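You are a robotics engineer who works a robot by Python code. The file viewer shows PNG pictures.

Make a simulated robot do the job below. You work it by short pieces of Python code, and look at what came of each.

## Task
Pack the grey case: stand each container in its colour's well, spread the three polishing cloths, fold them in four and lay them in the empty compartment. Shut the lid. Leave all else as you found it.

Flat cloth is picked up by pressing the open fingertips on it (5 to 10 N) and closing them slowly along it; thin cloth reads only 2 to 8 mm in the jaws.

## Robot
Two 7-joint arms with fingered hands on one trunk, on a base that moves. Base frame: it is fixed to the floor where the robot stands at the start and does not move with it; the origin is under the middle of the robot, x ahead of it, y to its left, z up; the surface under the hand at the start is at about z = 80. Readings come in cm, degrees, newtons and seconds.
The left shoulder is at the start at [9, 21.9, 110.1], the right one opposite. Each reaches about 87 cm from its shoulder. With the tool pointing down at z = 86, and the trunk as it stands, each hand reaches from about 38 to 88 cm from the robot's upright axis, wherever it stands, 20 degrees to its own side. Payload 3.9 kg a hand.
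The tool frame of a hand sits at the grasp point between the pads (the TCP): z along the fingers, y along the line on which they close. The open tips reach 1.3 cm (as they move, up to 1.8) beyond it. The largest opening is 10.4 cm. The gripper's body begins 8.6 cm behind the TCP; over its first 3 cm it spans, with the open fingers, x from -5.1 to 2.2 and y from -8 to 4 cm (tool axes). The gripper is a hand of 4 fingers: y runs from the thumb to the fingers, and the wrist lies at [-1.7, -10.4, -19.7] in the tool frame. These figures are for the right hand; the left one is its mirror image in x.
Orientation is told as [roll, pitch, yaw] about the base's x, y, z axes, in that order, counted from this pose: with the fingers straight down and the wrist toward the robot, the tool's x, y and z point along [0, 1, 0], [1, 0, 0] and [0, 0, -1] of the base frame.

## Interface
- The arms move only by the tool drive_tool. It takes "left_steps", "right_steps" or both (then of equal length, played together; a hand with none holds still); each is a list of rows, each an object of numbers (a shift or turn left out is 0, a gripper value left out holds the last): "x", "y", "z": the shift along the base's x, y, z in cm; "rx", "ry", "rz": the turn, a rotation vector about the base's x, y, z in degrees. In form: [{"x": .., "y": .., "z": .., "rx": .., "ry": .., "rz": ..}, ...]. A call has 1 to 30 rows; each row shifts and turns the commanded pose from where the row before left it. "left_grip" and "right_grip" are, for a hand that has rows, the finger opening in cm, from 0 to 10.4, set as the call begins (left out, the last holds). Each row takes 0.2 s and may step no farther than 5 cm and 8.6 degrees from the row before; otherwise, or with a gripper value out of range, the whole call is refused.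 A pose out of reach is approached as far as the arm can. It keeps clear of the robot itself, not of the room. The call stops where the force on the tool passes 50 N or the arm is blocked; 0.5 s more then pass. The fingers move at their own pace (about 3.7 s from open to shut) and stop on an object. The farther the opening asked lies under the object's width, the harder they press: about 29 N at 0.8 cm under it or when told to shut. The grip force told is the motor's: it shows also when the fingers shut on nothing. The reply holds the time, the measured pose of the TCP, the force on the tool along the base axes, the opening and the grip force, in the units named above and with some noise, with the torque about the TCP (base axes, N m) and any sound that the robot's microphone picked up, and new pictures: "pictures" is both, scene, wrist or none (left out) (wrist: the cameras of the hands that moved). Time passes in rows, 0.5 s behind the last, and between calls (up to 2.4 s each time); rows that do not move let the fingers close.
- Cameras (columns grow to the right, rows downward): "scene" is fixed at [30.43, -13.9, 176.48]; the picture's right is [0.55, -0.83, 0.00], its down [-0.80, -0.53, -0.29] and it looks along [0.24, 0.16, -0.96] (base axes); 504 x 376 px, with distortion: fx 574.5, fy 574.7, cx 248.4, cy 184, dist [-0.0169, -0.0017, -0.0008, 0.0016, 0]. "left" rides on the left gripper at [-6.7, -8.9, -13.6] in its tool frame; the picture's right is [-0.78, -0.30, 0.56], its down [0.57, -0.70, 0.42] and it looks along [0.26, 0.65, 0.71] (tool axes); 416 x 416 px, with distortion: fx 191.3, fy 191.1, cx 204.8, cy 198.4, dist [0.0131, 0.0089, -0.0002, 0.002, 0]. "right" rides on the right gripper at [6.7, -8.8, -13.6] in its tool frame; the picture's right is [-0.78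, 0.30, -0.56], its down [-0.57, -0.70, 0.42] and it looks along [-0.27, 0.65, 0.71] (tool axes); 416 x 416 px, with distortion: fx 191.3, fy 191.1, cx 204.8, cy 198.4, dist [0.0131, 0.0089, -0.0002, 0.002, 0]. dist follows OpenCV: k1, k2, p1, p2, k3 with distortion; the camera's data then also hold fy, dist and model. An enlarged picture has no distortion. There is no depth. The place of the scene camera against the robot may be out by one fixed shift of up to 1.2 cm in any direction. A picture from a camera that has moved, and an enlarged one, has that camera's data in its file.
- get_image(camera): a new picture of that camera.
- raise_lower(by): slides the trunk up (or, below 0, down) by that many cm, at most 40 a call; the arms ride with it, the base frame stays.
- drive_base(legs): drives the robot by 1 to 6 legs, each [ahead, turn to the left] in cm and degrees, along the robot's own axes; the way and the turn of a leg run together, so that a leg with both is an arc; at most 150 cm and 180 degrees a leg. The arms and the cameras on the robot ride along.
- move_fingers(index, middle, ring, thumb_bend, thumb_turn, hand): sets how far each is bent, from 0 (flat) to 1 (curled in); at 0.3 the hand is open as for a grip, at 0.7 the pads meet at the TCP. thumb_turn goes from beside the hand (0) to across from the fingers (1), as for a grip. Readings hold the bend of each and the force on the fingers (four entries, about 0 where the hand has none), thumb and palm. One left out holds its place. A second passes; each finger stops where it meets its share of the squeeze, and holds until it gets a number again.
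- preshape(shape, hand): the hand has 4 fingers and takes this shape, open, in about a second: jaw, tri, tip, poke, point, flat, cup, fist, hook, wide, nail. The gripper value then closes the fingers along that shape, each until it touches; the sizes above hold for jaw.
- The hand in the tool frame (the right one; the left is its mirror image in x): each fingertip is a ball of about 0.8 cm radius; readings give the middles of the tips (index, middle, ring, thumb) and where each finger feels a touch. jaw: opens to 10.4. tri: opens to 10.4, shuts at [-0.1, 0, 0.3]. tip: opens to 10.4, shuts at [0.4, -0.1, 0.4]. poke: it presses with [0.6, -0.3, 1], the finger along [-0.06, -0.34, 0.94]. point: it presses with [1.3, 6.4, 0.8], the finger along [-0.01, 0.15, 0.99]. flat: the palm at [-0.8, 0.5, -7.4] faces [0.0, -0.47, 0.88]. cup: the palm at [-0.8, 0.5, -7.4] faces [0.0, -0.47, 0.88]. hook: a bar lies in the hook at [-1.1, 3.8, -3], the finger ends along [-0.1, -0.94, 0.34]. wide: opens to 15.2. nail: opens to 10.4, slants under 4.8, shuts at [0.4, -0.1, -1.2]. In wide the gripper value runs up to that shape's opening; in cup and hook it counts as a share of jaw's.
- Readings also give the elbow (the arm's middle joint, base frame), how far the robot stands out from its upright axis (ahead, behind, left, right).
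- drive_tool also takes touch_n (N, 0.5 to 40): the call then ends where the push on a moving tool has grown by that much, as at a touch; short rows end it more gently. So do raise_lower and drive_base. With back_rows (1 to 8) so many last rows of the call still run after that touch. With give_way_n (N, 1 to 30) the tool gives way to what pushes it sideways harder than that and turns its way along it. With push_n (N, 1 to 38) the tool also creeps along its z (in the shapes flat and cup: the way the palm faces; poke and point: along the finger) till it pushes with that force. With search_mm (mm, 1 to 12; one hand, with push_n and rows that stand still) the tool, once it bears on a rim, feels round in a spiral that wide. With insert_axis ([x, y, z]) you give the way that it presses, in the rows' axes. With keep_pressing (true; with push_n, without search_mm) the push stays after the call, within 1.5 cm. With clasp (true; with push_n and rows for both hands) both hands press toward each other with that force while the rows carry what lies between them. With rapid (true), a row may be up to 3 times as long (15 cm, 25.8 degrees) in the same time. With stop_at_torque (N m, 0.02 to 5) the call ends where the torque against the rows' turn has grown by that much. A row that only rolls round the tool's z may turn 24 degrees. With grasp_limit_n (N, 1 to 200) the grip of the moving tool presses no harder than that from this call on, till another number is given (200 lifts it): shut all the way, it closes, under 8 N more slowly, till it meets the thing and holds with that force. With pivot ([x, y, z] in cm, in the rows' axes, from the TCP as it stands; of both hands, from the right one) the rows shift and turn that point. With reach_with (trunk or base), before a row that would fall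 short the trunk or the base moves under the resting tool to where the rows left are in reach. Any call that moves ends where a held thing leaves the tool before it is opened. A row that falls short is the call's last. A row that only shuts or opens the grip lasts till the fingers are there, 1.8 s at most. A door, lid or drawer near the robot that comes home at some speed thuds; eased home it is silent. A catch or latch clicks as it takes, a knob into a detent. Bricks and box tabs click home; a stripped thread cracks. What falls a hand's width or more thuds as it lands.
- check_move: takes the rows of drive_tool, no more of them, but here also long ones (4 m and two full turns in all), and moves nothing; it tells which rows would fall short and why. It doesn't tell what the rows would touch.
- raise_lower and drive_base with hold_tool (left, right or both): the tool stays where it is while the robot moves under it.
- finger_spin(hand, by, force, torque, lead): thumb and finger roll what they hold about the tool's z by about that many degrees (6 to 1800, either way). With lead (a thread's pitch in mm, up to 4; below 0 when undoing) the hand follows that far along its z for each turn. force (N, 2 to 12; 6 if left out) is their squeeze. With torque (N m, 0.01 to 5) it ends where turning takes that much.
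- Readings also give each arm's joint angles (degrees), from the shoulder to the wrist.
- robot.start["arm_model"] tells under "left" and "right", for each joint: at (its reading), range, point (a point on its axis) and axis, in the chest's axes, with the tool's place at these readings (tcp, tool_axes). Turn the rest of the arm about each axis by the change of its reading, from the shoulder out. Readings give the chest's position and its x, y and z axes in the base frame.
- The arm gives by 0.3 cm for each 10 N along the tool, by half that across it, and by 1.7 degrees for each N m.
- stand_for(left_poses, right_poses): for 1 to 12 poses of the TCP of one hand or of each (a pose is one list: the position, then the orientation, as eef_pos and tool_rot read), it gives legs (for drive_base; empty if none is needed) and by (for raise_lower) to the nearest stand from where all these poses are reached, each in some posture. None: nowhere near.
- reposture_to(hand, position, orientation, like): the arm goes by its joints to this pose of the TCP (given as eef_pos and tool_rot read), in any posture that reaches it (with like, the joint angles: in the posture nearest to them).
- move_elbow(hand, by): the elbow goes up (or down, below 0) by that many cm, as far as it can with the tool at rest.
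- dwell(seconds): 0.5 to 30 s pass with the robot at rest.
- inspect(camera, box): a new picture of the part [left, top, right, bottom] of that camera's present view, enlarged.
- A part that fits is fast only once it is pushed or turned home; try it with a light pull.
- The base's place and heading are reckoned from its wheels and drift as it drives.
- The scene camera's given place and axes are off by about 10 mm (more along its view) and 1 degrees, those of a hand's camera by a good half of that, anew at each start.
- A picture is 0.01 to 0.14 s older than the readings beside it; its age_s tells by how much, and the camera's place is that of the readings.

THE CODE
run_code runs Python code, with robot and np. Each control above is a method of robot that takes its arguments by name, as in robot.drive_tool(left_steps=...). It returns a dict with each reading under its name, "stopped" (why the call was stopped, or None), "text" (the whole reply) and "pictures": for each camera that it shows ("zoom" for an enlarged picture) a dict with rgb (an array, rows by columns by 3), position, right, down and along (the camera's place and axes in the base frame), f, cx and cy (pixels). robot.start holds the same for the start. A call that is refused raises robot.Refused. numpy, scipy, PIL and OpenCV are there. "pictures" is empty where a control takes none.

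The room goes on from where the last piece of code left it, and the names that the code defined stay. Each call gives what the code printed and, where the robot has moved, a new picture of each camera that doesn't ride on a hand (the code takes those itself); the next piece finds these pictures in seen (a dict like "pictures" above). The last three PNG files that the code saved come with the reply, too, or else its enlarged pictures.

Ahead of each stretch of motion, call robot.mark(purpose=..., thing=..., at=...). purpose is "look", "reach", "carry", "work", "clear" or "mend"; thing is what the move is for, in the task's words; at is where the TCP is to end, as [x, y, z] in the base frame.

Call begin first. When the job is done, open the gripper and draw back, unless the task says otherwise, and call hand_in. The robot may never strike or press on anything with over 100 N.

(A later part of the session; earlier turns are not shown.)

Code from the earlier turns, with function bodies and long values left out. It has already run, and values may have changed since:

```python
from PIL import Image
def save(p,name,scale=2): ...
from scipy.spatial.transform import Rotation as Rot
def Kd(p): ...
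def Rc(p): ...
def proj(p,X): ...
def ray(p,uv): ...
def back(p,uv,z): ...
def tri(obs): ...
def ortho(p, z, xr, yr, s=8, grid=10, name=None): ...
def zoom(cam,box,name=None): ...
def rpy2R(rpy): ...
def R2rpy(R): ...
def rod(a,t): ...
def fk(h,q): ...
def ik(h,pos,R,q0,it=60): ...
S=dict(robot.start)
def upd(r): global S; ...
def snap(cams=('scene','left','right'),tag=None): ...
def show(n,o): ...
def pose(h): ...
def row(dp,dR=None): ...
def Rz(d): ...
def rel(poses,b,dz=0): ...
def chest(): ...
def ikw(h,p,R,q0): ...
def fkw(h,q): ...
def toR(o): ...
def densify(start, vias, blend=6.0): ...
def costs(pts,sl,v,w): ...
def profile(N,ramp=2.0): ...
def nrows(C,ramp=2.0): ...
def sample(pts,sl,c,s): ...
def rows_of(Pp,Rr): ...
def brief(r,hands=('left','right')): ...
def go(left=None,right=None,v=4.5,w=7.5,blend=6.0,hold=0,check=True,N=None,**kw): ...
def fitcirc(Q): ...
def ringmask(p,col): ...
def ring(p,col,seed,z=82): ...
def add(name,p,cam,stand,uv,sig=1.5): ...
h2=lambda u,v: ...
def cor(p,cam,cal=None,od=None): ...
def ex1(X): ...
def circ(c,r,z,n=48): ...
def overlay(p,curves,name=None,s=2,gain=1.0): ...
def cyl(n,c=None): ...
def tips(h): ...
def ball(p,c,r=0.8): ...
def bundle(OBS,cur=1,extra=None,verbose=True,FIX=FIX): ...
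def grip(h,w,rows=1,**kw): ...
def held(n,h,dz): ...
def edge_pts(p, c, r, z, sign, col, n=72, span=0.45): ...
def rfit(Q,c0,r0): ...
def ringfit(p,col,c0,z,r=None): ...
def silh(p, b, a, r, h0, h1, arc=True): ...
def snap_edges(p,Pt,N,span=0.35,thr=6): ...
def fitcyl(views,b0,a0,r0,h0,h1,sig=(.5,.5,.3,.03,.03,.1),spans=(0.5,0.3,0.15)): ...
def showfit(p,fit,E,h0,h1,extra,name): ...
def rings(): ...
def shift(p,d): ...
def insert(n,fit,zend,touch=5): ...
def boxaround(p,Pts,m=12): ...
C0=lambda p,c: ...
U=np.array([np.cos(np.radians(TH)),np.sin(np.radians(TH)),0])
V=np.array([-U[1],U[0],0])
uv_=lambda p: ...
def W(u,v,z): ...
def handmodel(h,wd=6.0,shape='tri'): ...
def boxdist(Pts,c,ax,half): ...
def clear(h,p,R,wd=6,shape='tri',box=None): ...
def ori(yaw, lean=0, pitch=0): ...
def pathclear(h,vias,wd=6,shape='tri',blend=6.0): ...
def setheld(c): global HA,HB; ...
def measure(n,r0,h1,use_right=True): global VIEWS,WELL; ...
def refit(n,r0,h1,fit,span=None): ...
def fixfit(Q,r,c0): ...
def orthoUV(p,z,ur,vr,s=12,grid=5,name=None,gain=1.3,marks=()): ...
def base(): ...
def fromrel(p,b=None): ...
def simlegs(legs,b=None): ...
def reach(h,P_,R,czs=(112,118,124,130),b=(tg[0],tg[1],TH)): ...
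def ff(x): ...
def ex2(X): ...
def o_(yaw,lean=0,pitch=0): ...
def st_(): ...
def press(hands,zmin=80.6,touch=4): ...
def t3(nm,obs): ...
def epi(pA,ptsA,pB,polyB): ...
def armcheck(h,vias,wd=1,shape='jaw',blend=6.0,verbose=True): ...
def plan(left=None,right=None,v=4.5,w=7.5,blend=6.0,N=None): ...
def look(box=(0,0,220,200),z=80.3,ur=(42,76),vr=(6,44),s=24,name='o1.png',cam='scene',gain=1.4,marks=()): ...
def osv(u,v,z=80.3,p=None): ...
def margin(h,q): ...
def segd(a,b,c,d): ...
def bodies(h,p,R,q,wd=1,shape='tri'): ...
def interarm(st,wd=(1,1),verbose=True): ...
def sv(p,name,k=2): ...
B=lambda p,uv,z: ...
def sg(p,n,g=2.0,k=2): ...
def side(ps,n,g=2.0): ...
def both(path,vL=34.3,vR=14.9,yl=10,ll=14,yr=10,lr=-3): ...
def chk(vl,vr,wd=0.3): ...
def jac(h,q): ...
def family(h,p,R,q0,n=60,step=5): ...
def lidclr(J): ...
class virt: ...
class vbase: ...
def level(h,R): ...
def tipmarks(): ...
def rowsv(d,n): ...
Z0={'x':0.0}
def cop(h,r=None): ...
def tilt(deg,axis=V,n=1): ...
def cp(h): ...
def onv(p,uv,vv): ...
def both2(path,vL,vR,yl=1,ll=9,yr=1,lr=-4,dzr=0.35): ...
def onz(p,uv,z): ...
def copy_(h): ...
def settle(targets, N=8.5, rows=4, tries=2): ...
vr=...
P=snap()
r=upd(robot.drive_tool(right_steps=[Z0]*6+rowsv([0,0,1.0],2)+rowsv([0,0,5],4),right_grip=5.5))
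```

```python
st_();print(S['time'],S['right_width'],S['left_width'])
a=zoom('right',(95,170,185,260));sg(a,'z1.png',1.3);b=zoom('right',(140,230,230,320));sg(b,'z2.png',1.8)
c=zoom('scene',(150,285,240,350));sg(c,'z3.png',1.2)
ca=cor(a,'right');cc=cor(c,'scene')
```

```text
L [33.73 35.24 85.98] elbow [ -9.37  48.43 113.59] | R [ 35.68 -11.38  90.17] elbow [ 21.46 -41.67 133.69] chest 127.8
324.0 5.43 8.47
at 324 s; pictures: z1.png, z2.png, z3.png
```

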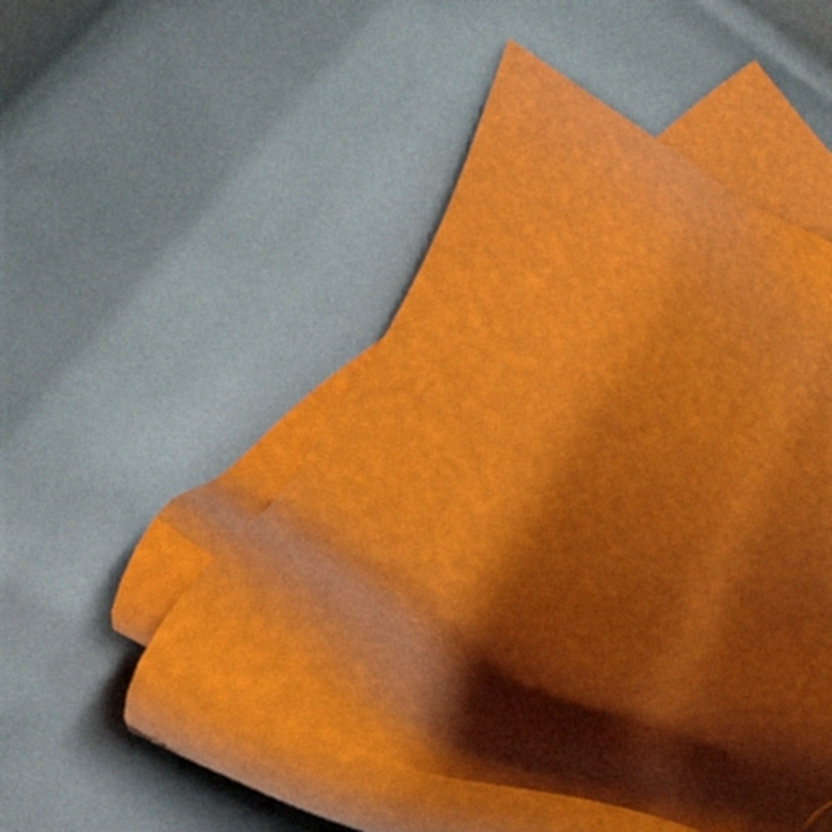

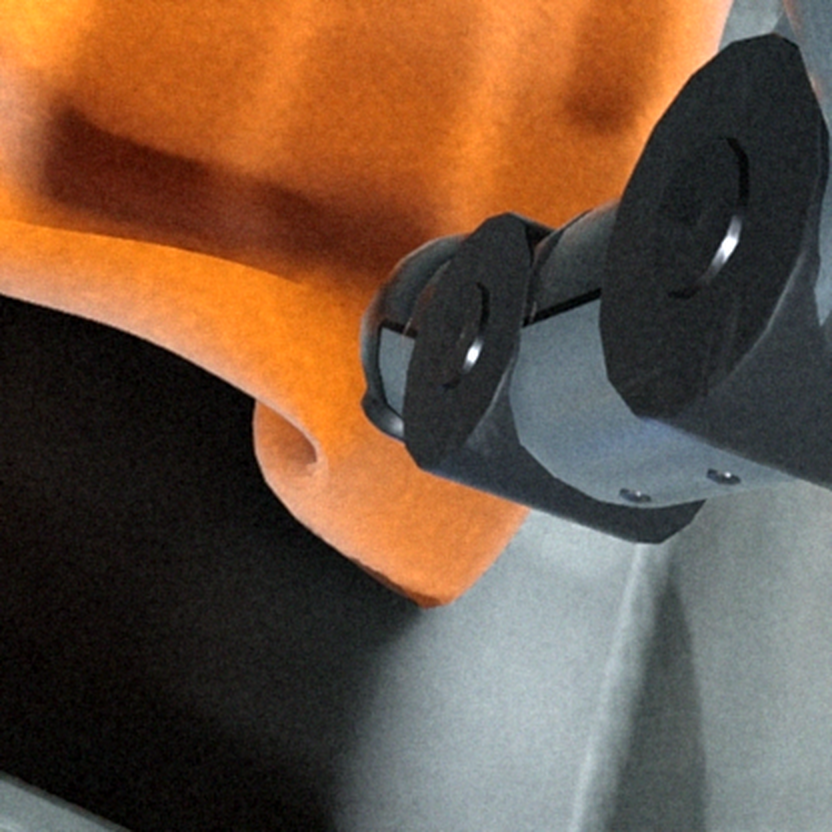

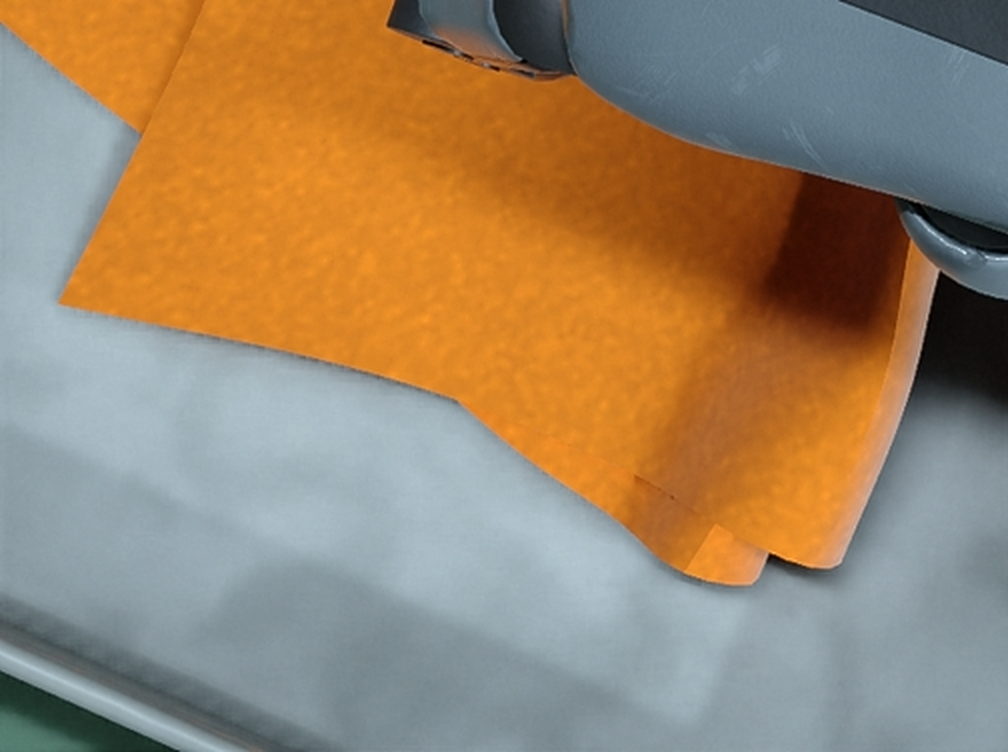

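```python
def boxes_case():
    # thin walls of the empty compartment and a block for the filled one
    A_=np.array([U,V,[0,0,1]])
    return dict(left=(W(34.2,1.25,83),A_,np.array([9.8,.3,2.9])),front=(W(24.5,-9,83),A_,np.array([.25,10.5,2.9])),rear=(W(43.8,-9,83),A_,np.array([.3,10.5,2.9])),
                div=(W(34.2,-19,82.9),A_,np.array([9.8,.25,2.9])),cont=(W(34.2,-30,84.4),A_,np.array([9.8,9.6,4.4])))
def wallcheck(h,vias,wd=0,shape='jaw'):
    pts,sl=densify(pose(h),vias,6.0);Rs=sl(pts[:,3].clip(0,pts[-1,3])).as_matrix();A=handmodel(h,wd,shape);out={}
    for k,bx in boxes_case().items():
        d=[(boxdist(A[:,:3]@Rs[i].T+pts[i,:3],*bx)-A[:,3]).min() for i in range(0,len(pts),3)];i=int(np.argmin(d));out[k]=(round(float(d[i]),1),uv_(pts[3*i,:3]).round(1).tolist())
    print(out)
vr=[(W(35.2,-7.8,86.5),o_(90,0,-12),2),(W(35.0,-9.0,83.6),o_(90,0,-22),1.5),(W(35.0,-13.4,83.3),o_(90,0,-25))]
wallcheck('right',vr,0);chk(None,vr,0)
```

```text
{'left': (4.1, [35.1, -8.7, 84.5]), 'front': (8.0, [35.0, -12.1, 83.4]), 'rear': (3.9, [35.1, -8.7, 84.5]), 'div': (2.3, [35.0, -13.3, 83.3]), 'cont': (3.1, [35.0, -13.3, 83.3])}
right {'lid_hand': (4.7, [35.0, -9.0, 85.0]), 'lid_arm': (7.7, [35.0, -12.0, 83.0]), 'case': (-3.8, [35.0, -10.0, 84.0]), 'table': (1.8, [35.0, -13.0, 83.0])} ikerr 0.02 q [93, 70, -144, 104, -64, 17, 132] elbow [ 31. -31. 135.]
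rows 6 interarm 30.4
every row is in reach
at 324 s; pictures: scene
```

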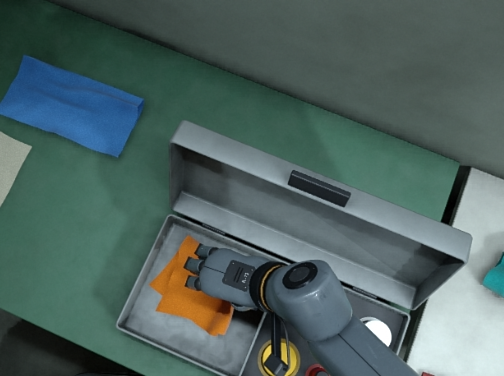

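```python
robot.mark(purpose='work',thing='orange polishing cloth',at=W(35.0,-13.4,82.7).tolist())
r=go(right=[(W(35.1,-7.8,86.3),o_(90,0,-14))],N=8,right_grip=0.3)
r=go(right=[(W(35.0,-8.6,83.5),o_(90,0,-18),1.2),(W(35.0,-13.2,83.3),o_(90,0,-20))],v=1.6)
r=upd(robot.drive_tool(right_steps=[Z0]*6,push_n=8));brief(r,['right']);st_()
sg(zoom('right',(90,130,290,330)),'z1.png',1.3);sg(zoom('scene',(135,215,295,355)),'z2.png',1.2)
```

```text
t 326.2 stopped: None
  right [36.04, -1.5, 86.34] [0.2, 14.0, 100.3] F [0.2, -0.3, -0.2] w 0.46 g 0.0 ff [0.0, 0.0, 0.0, 0.0, 0.0, 0.0] q [91, 74, -139, 109, -48, 14, 114]
  > right joints allow a turn about the tool's z of: [10.0, -330.0]
  > stops so far: 2
t 328.1 stopped: None
  right [36.79, -6.77, 83.28] [-0.2, 19.8, 100.1] F [0.0, -0.1, 0.0] w 0.46 g 0.0 ff [0.0, 0.0, 0.0, 0.0, 0.1, 0.0] q [81, 78, -130, 105, -67, 20, 126]
  > right joints allow a turn about the tool's z of: [0.0, -330.0]
  > stops so far: 2
t 329.9 stopped: None
  right [36.77, -6.81, 82.57] [-0.2, 19.5, 100.0] F [0.1, 1.0, 8.4] w 0.34 g 0.0 ff [0.0, 0.0, 0.0, 0.0, 0.1, 0.0] q [79, 78, -130, 104, -66, 19, 124]
  > right joints allow a turn about the tool's z of: [0.0, -330.0]
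  > stops so far: 2
L [33.68 35.27 85.99] elbow [ -9.37  48.42 113.71] | R [ 34.98 -13.21  82.57] elbow [ 28.37 -35.39 132.01] chest 127.9
at 330 s; pictures: scene, z1.png, z2.png
```

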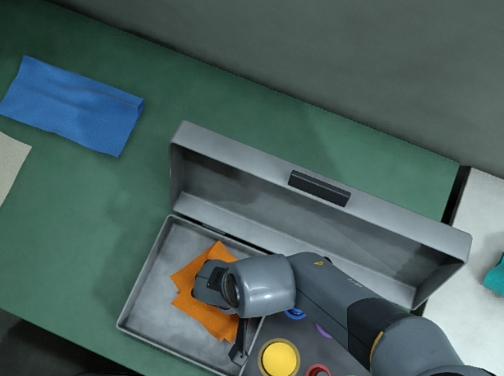

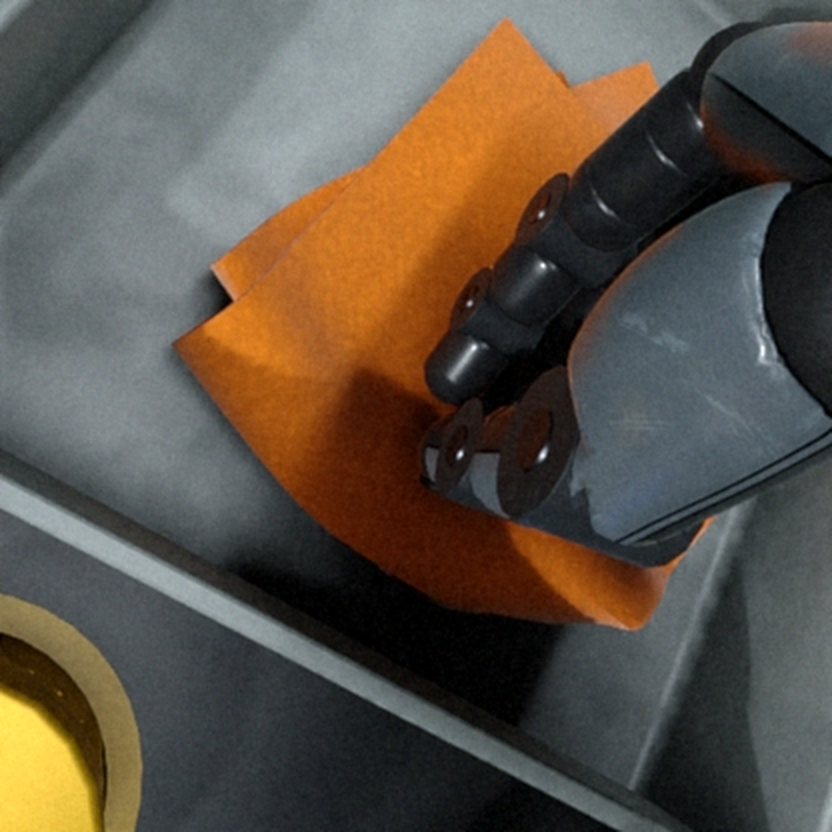

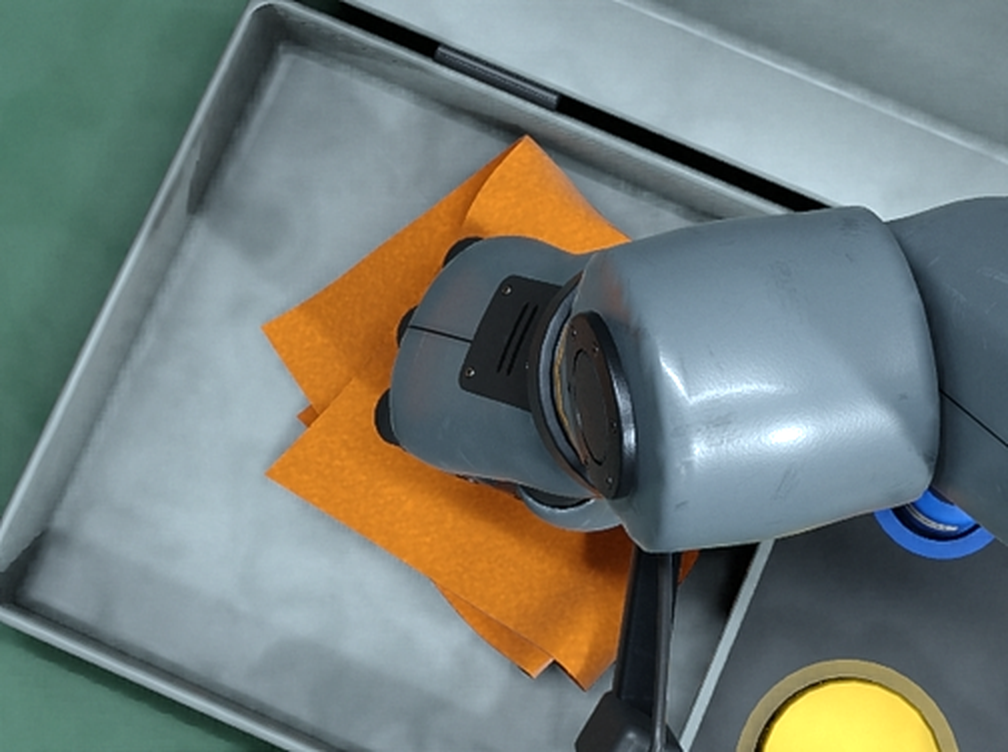

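```python
robot.mark(purpose='clear',thing='orange polishing cloth',at=W(35.5,-11,93).tolist())
r=go(right=[(W(35.1,-12.6,87),o_(90,0,-12),2),(W(35.5,-11,93),o_(88,0,0))],v=3,right_grip=5);st_()
P=snap();pl=cor(P['left'],'left');pr=cor(P['right'],'right')
orthoUV(pr,81.0,(23,46),(-20,3),s=34,grid=2,gain=1.4,name='o2.png');p=look(box=(105,195,295,376),z=81.0,ur=(23,46),vr=(-20,3),s=34,gain=1.2)
orthoUV(pl,80.3,(18,50),(26,58),s=22,grid=2,gain=1.3,name='o3.png',marks=[t for t in tips('left') if t[2]<88])
```

```text
t 331.6 stopped: None
  right [36.97, -4.93, 92.68] [0.0, 0.6, 98.2] F [0.3, -0.5, 0.1] w 5.05 g 0.1 ff [0.0, 0.0, 0.1, 0.0, 0.0, 0.0] q [64, 100, -109, 117, -38, 24, 90]
  > right joints allow a turn about the tool's z of: [20.0, -310.0]
  > stops so far: 2
L [33.74 35.24 86.  ] elbow [ -9.37  48.42 113.71] | R [ 35.51 -11.4   92.68] elbow [ 20.   -42.51 134.  ] chest 128.0
at 332 s; pictures: scene, o2.png, o1.png, o3.png
```

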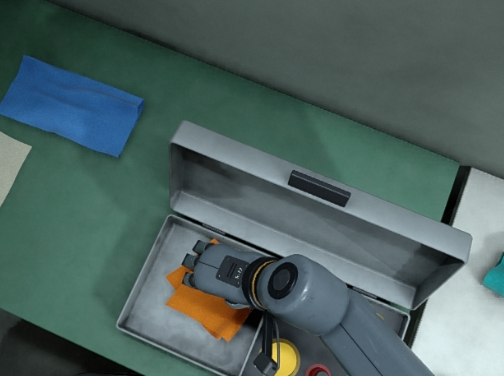

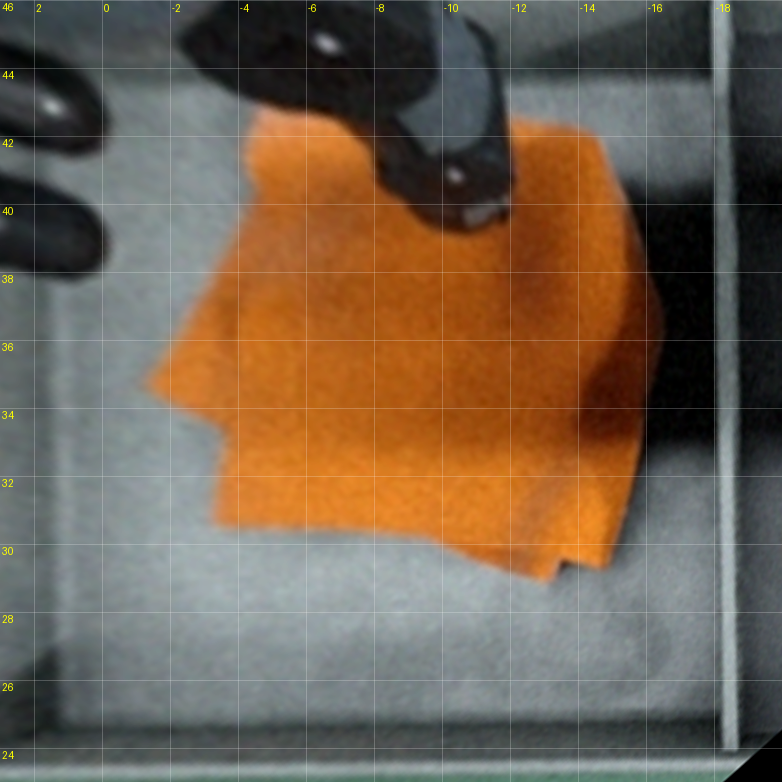

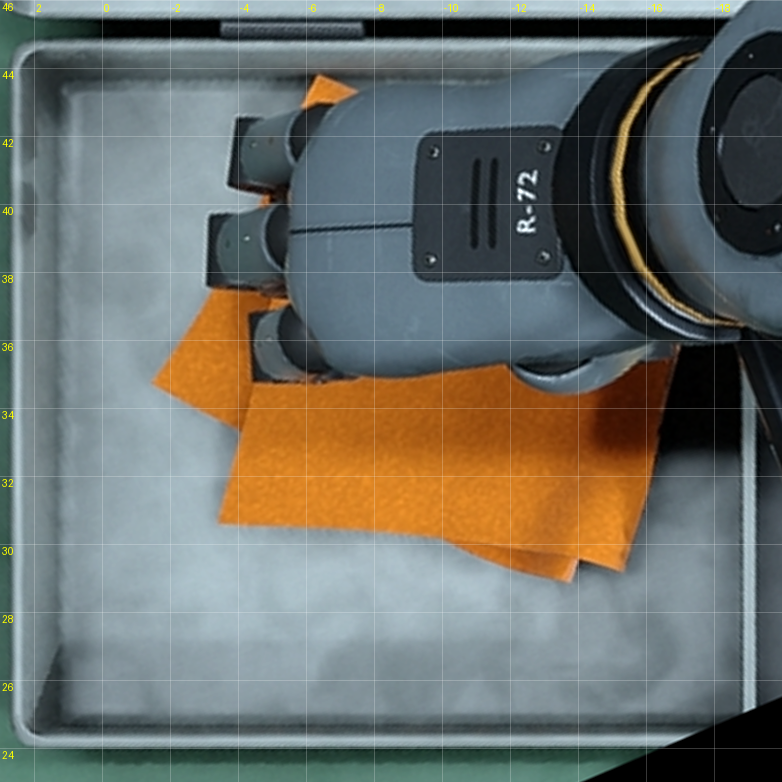

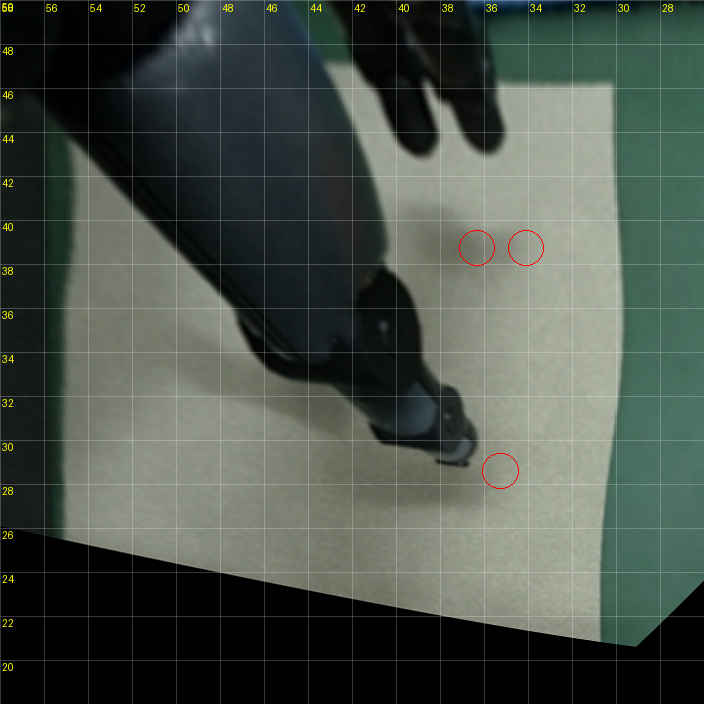

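```python
print(S['left_fingertips'],level('left',o_(0,2,1)))
vl=[(W(33.8,34.6,82.3),o_(0,2,1),0),(W(33.8,10.8,81.7),o_(0,2,1))]
chk(vl,None,8.5)
```

```text
[[-1.13, 4.96, 0.39], [1.1, 4.99, 0.43], [2.96, -0.79, -5.36], [0.03, -5.15, 0.26]] [[4.97, -1.14, -0.26], [5.0, 1.08, -0.38], [-0.88, 3.15, 5.24], [-5.14, 0.02, -0.35]]
left {'side_elbow': (3.1, [34.0, 35.0, 86.0]), 'table': (0.5, [34.0, 13.0, 82.0])} ikerr 0.01 q [20, 28, -66, 104, -1, -61, 60] elbow [ -4.  37. 103.]
rows 8 interarm 12.5
every row is in reach
at 332 s; pictures: scene
```

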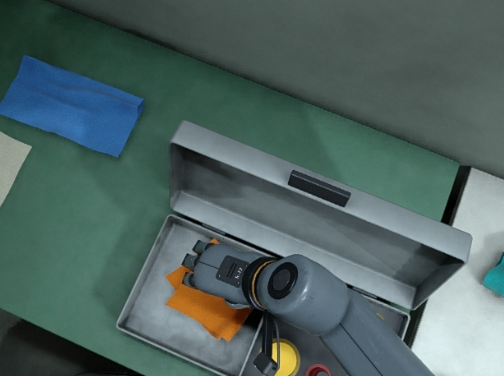

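```python
robot.mark(purpose='reach',thing='white polishing cloth',at=W(33.8,34.6,81.7).tolist())
r=go(left=[(W(33.8,34.6,82.6),o_(0,2,0.8))],v=2.0)
robot.mark(purpose='work',thing='white polishing cloth',at=W(33.8,10.8,81.7).tolist())
r=settle({'left':(W(33.8,34.6,81.9),o_(0,2,0.8))},N=8,rows=3,tries=0)
```

```text
t 333.0 stopped: None
  left [27.11, 40.09, 82.67] [-2.2, -0.5, 10.2] F [-0.8, 0.0, -0.4] w 8.47 g 0.0 ff [0.0, 0.1, 0.0, 0.1, 0.0, 0.0] q [21, 56, -56, 106, 23, -41, 46]
  > left joints allow a turn about the tool's z of: [30.0, -140.0]
  > stops so far: 2
stopped None
{'left': ([8.7, 0.7], [-1.9, -1.3, 10.3], [33.93, 34.64, 81.32])}
at 335 s; pictures: scene
```

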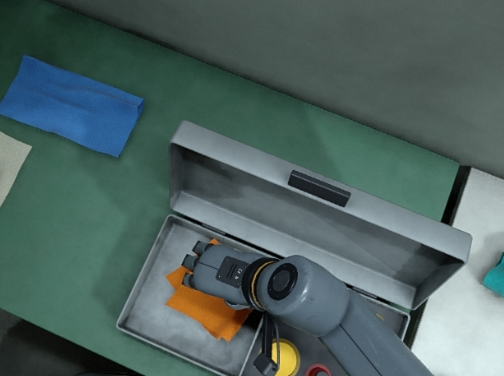

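```python
def slide(h,d,n,N=7):
    s=np.diff(profile(n));st=[dict(zip('xyz',map(float,np.array(d)*k))) for k in s]
    r=upd(robot.drive_tool(**{h+'_steps':st},push_n=N));brief(r,[h]);print(copy_(h));return r
r=slide('left',-10*V,8);st_()
P=snap();pl=cor(P['left'],'left')
orthoUV(pl,80.3,(18,50),(14,50),s=22,grid=2,gain=1.3,name='o3.png',marks=[t for t in tips('left') if t[2]<85])
```

```text
t 336.6 stopped: None
  left [29.04, 30.22, 81.45] [-1.9, -1.1, 10.1] F [-1.1, 1.7, 7.3] w 8.66 g 0.1 ff [0.0, 0.0, 0.0, 0.1, 0.1, 0.0] q [18, 42, -59, 106, 9, -51, 52]
  > left joints allow a turn about the tool's z of: [50.0, -110.0]
  > stops so far: 2
(np.float64(7.3), 0.8903586867166762)
L [33.93 24.6  81.45] elbow [ -7.49  42.49 106.68] | R [ 35.47 -11.4   92.66] elbow [ 20.   -42.51 134.  ] chest 128.0
at 337 s; pictures: scene, o3.png
```

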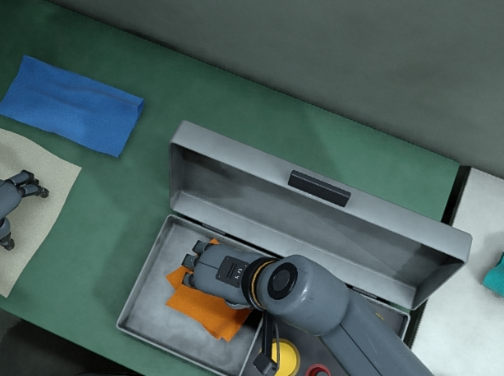

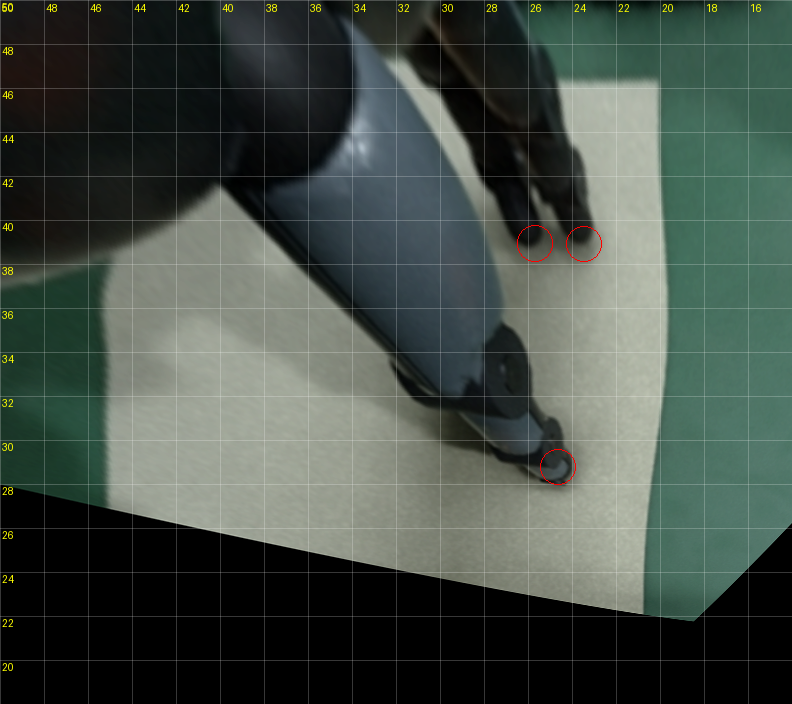

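```python
r=slide('left',-13.3*V,9);st_()
p=look(box=(0,120,210,376),ur=(18,50),vr=(0,36),s=24,gain=1.1)
P=snap();pl=cor(P['left'],'left');pr=cor(P['right'],'right')
orthoUV(pl,80.3,(18,50),(0,36),s=22,grid=2,gain=1.3,name='o3.png');sg(P['right'],'r.png',1.3)
```

```text
t 338.9 stopped: None
  left [31.39, 17.07, 81.57] [-2.0, -0.9, 10.2] F [-1.1, 0.8, 6.5] w 8.36 g 2.4 ff [0.0, 0.0, 0.0, 0.0, 0.1, 0.0] q [19, 24, -65, 102, -4, -62, 58]
  > left joints allow a turn about the tool's z of: [230.0, -60.0]
  > stops so far: 2
(np.float64(6.5), -0.9780508692235048)
L [33.92 11.24 81.57] elbow [ -4.18  34.87 102.39] | R [ 35.45 -11.41  92.67] elbow [ 20.   -42.51 134.  ] chest 128.0
at 339 s; pictures: scene, o1.png, o3.png, r.png
```

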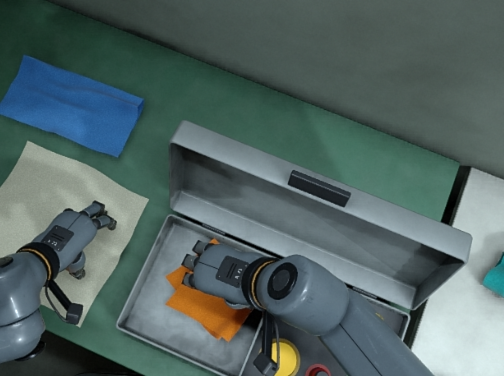

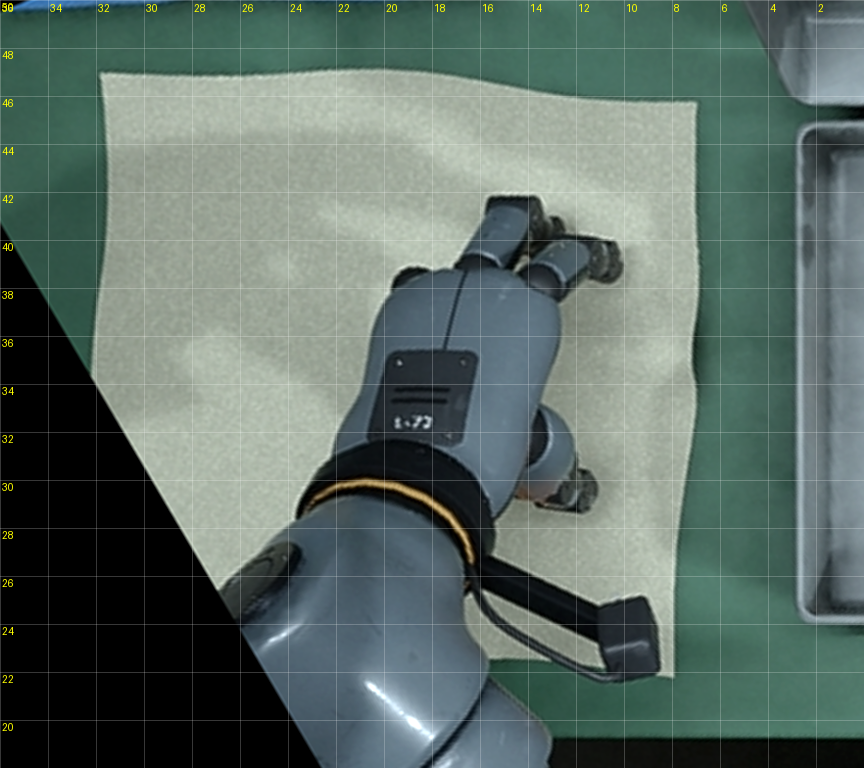

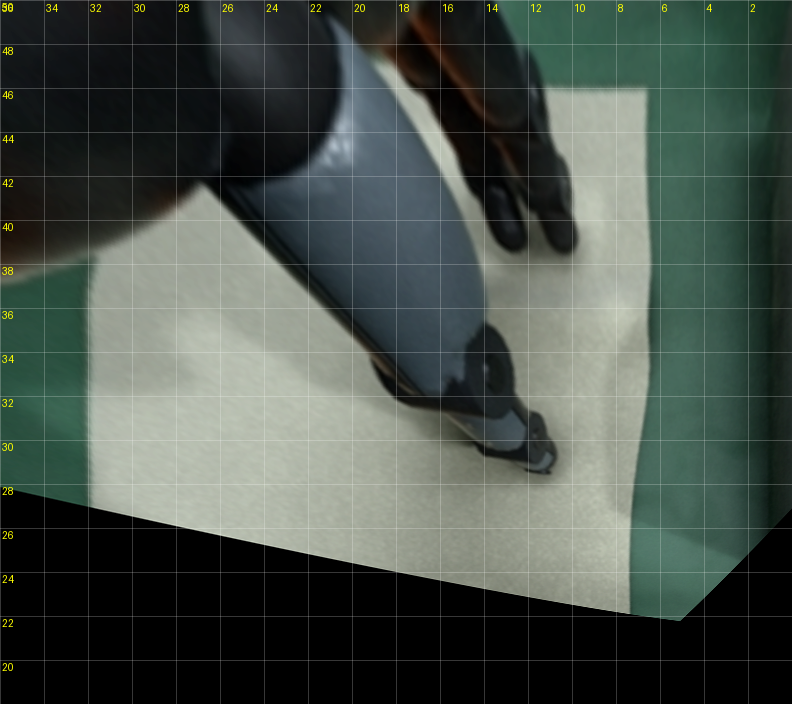

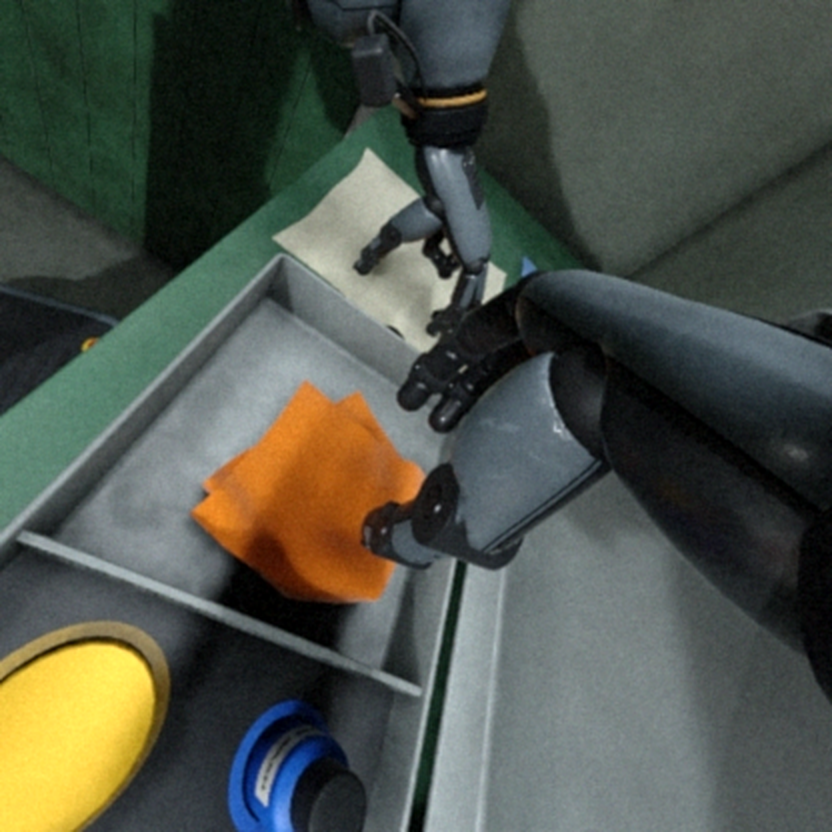

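```python
vl=[(W(33.7,13,85.5),o_(0,4,1),2),(W(33,24,86.5),o_(-1,10,2),4),(W(32.5,28.8,85.5),o_(-2,13,2),2),(W(32.45,29.2,82.6),o_(-2,13,3))]
vr=[(W(35.3,-9,92.7),o_(78,0,0),2),(W(34,2,91.5),o_(42,0,0),4),(W(32,9.6,87.5),o_(6,0,0.5),2),(W(31.8,10.1,82.8),o_(-2,0,0.6))]
chk(vl,vr,3);wallcheck('right',vr,3)
```

```text
left {'side_elbow': (5.7, [33.0, 28.0, 85.0]), 'case': (7.7, [34.0, 11.0, 82.0]), 'table': (0.3, [34.0, 11.0, 82.0])} ikerr 0.03 q [13, 51, -50, 109, 29, -37, 40] elbow [-11.  45. 109.]
right {'lid_hand': (5.8, [35.0, -7.0, 93.0]), 'case': (3.1, [33.0, 6.0, 89.0]), 'table': (1.9, [32.0, 10.0, 83.0])} ikerr 3.16 q [74, 36, -119, 117, 26, -81, 144] elbow [ 34. -17. 123.]
rows 14 interarm 3.4
every row is in reach
{'left': (3.1, [32.9, 6.0, 89.4]), 'front': (6.7, [32.9, 6.3, 89.2]), 'rear': (6.7, [33.9, 2.0, 91.1]), 'div': (7.5, [35.4, -11.4, 92.7]), 'cont': (6.7, [35.4, -11.4, 92.7])}
at 339 s; pictures: scene
```

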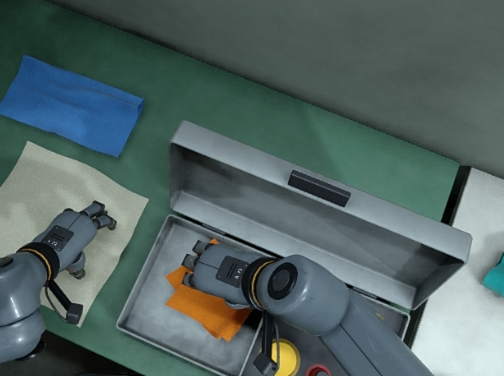

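```python
robot.mark(purpose='reach',thing='white polishing cloth',at=W(32.1,19.6,82.7).tolist())
r=upd(robot.drive_tool(left_steps=rowsv([0,0,2.0],1)))
r=go(vl,vr,w=8,left_grip=2.6,right_grip=2.6);st_()
P=snap();pl=cor(P['left'],'left');pr=cor(P['right'],'right')
orthoUV(pr,80.3,(18,50),(2,36),s=22,grid=2,gain=1.3,name='o2.png',marks=tipmarks());orthoUV(pl,80.3,(18,50),(2,36),s=22,grid=2,gain=1.3,name='o3.png',marks=tipmarks())
print(level('left',pose('left')[1]),level('right',pose('right')[1]))
```

```text
t 343.6 stopped: None
  left [26.78, 34.52, 82.49] [-12.5, -2.7, 8.4] F [-0.5, -0.3, -0.5] w 2.58 g 0.0 ff [0.0, 0.0, 0.0, 0.1, 0.0, 0.1] q [13, 51, -50, 109, 28, -38, 40]
  right [29.53, 15.64, 82.76] [0.1, -0.7, 8.1] F [0.3, -0.4, 0.5] w 2.43 g 0.0 ff [0.0, 0.0, 0.0, 0.1, 0.1, 0.0] q [69, 37, -114, 116, 23, -84, 141]
  > left joints allow a turn about the tool's z of: [20.0, -50.0]
  > right joints allow a turn about the tool's z of: [60.0, -360.0]
  > stops so far: 2
L [32.47 29.23 82.49] elbow [-11.29  45.11 108.9 ] | R [31.83 10.16 82.76] elbow [ 33.01 -18.63 120.29] chest 127.9
[[2.06, -1.0, 0.02], [2.19, 0.89, -0.53], [-0.78, 4.12, 4.6], [-2.17, -0.02, -0.4]] [[2.14, 0.83, -0.33], [2.1, -1.19, -0.38], [2.0, -3.17, 0.0], [-2.07, 0.16, -0.32]]
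at 344 s; pictures: scene, o2.png, o3.png
```

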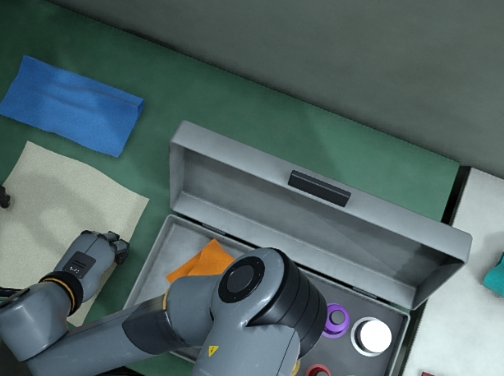

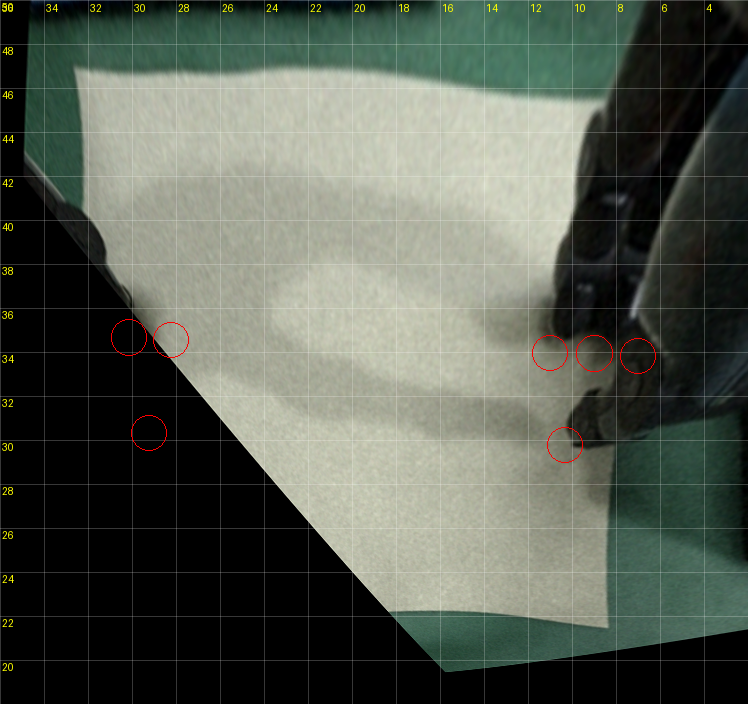

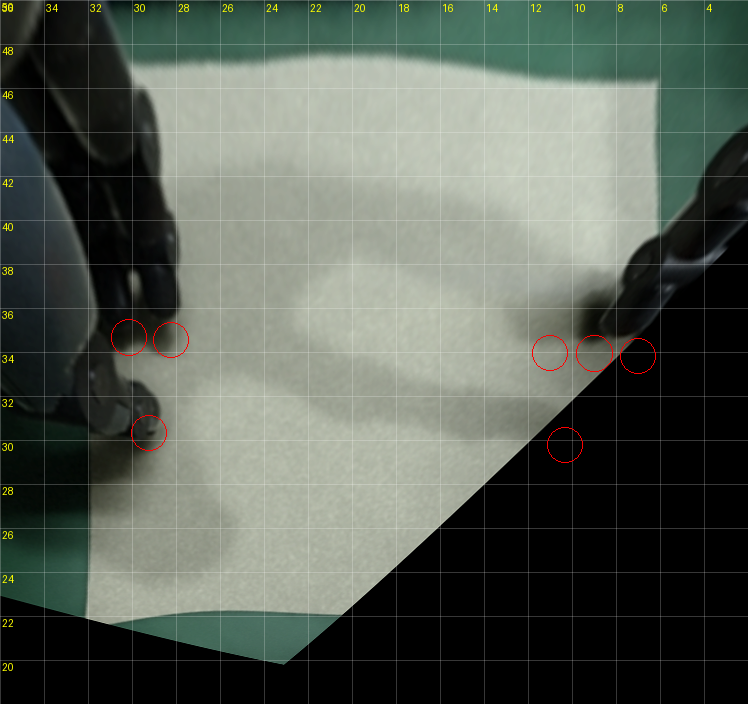

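```python
def settle(targets,N=8.5,rows=3,tries=2):
    st={}
    for h,(p_,R_) in targets.items():
        p0,R0_=pose(h);d=np.array(p_)-p0;rv=Rot.from_matrix(R_@R0_.T).as_rotvec(degrees=True)
        st[h+'_steps']=[dict(zip(('x','y','z','rx','ry','rz'),map(float,np.r_[d,rv]/2)))]*2+[Z0]*rows
    r=upd(robot.drive_tool(**st,push_n=N));print('stopped',r['stopped'])
    for k in range(tries+1):
        c={h:copy_(h) for h in targets};q={h:(c[h][1]-0.3)/(S[h+'_width']/2+0.8) for h in c}
        print({h:(np.round(c[h],1).tolist(),round(q[h],2),S[h+'_tool_rot'],uv_(S[h+'_eef_pos']).tolist()) for h in c})
        adj={h:(0 if -0.4<q[h]<0.6 else (0.9 if q[h]<-0.85 else 0.5 if q[h]<0 else -0.9 if q[h]>0.9 else -0.4)) for h in c}
        if not any(adj.values()) or k==tries: break
        st={h+'_steps':tilt(adj[h],pose(h)[1][:,0])+[Z0]*2 for h in targets}
        r=upd(robot.drive_tool(**st,push_n=N))
    return r
robot.mark(purpose='work',thing='white polishing cloth',at=W(32.4,20,81.6).tolist())
r=settle({'left':(W(32.55,29.6,81.9),o_(-2,12.5,3.0)),'right':(W(32.2,10.4,82.0),o_(-2,0,0.3))},N=9)
```

```text
stopped None
{'left': ([8.8, -1.3], -0.74, [-12.7, -3.5, 7.9], [32.61, 29.34, 81.68]), 'right': ([8.2, -1.6], -0.89, [0.0, -0.3, 8.2], [32.15, 10.39, 81.68])}
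{'left': ([10.0, -0.5], -0.35, [-12.8, -3.2, 7.9], [32.64, 29.32, 81.68]), 'right': ([10.4, -1.2], -0.74, [0.1, 0.3, 8.4], [32.18, 10.41, 81.71])}
{'left': ([10.1, -0.3], -0.26, [-12.8, -3.2, 7.9], [32.65, 29.32, 81.69]), 'right': ([7.8, 0.5], 0.12, [0.0, 0.3, 8.4], [32.19, 10.41, 81.71])}
at 347 s; pictures: scene
```

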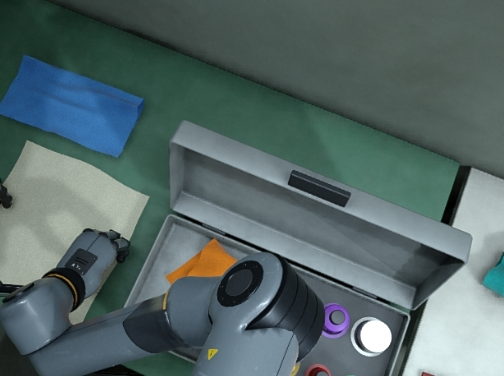

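```python
r=upd(robot.drive_tool(left_steps=[Z0]*6,right_steps=[Z0]*6,left_grip=0,right_grip=0,push_n=8.5));brief(r);st_();print(S['left_fingertips'],S['right_fingertips'])
P=snap(('left','right'));pl=cor(P['left'],'left');pr=cor(P['right'],'right')
A=orthoUV(pr,80.3,(18,50),(2,36),s=18,grid=2,gain=1.3);Bq=orthoUV(pl,80.3,(18,50),(2,36),s=18,grid=2,gain=1.3)
Image.fromarray(np.hstack([np.asarray(Bq),np.asarray(A)])).save('o2.png')
a=zoom('right',(110,160,250,300));b=zoom('left',(170,160,310,300));side([b,a],'z1.png',1.5)
```

```text
t 350.4 stopped: None
  left [27.07, 34.57, 81.67] [-12.7, -3.4, 7.8] F [0.4, -0.5, 9.0] w 0.0 g 29.2 ff [0.0, 0.7, 0.1, 0.0, 0.0, 0.0] q [13, 50, -50, 107, 28, -36, 39]
  right [29.88, 16.02, 81.77] [0.1, 0.6, 8.5] F [0.8, 0.8, 7.4] w 0.0 g 29.1 ff [0.0, 0.0, 0.0, 0.1, 0.0, 0.0] q [68, 36, -114, 113, 23, -81, 139]
  > left joints allow a turn about the tool's z of: [20.0, -50.0]
  > right joints allow a turn about the tool's z of: [60.0, -360.0]
  > stops so far: 2
L [32.76 29.23 81.67] elbow [-11.02  44.86 108.61] | R [32.24 10.48 81.77] elbow [ 32.92 -18.61 119.82] chest 127.9
[[-0.66, 0.75, 0.5], [1.04, 0.4, 0.33], [2.98, -0.46, -6.41], [0.11, -0.69, 0.37]] [[0.65, 0.58, 0.48], [-1.1, 0.62, 0.52], [-2.93, -0.01, -0.03], [0.02, -0.87, 0.38]]
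at 350 s; pictures: scene, o2.png, z1.png
```

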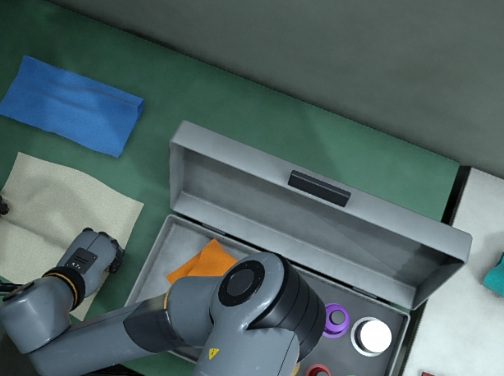

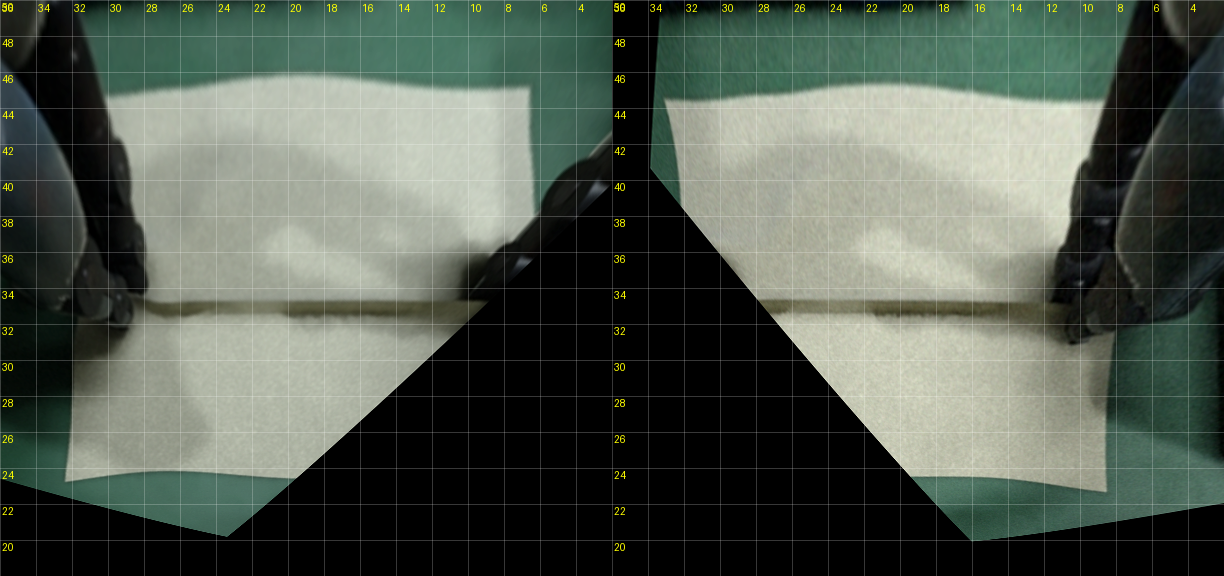

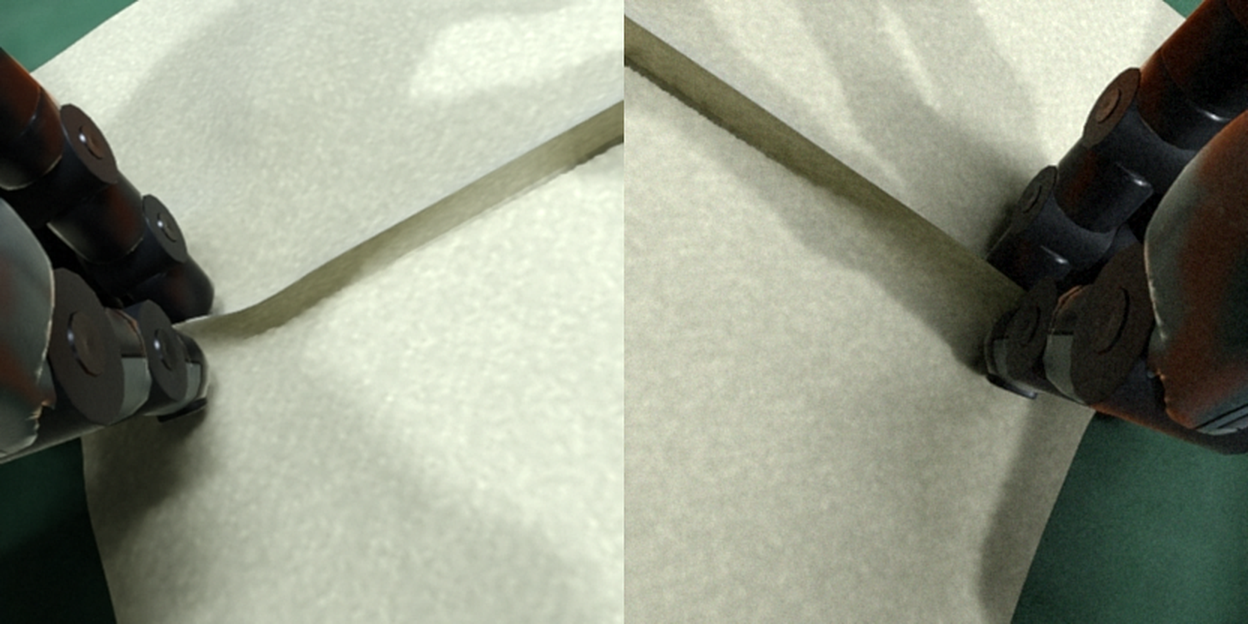

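```python
robot.mark(purpose='work',thing='white polishing cloth',at=W(28.5,20,96.5).tolist())
vl=[(W(32.3,29.25,87),o_(-2,12.5,3),4),(W(28.7,29.25,97.0),o_(-2,12.5,3))];vr=[(W(31.8,10.45,87),o_(-2,0,1),4),(W(28.2,10.4,97.0),o_(-2,0,1))]
chk(vl,vr)
```

```text
left {'side_elbow': (2.1, [29.0, 29.0, 96.0]), 'table': (0.2, [33.0, 29.0, 82.0])} ikerr 0.03 q [12, 68, -39, 133, 39, -49, 46] elbow [-14.  49. 116.]
right {'case': (4.4, [32.0, 10.0, 82.0]), 'table': (0.5, [32.0, 10.0, 82.0])} ikerr 0.02 q [77, 44, -103, 137, 36, -98, 138] elbow [ 34. -20. 126.]
rows 6 interarm 3.0
every row is in reach
at 350 s; pictures: scene
```

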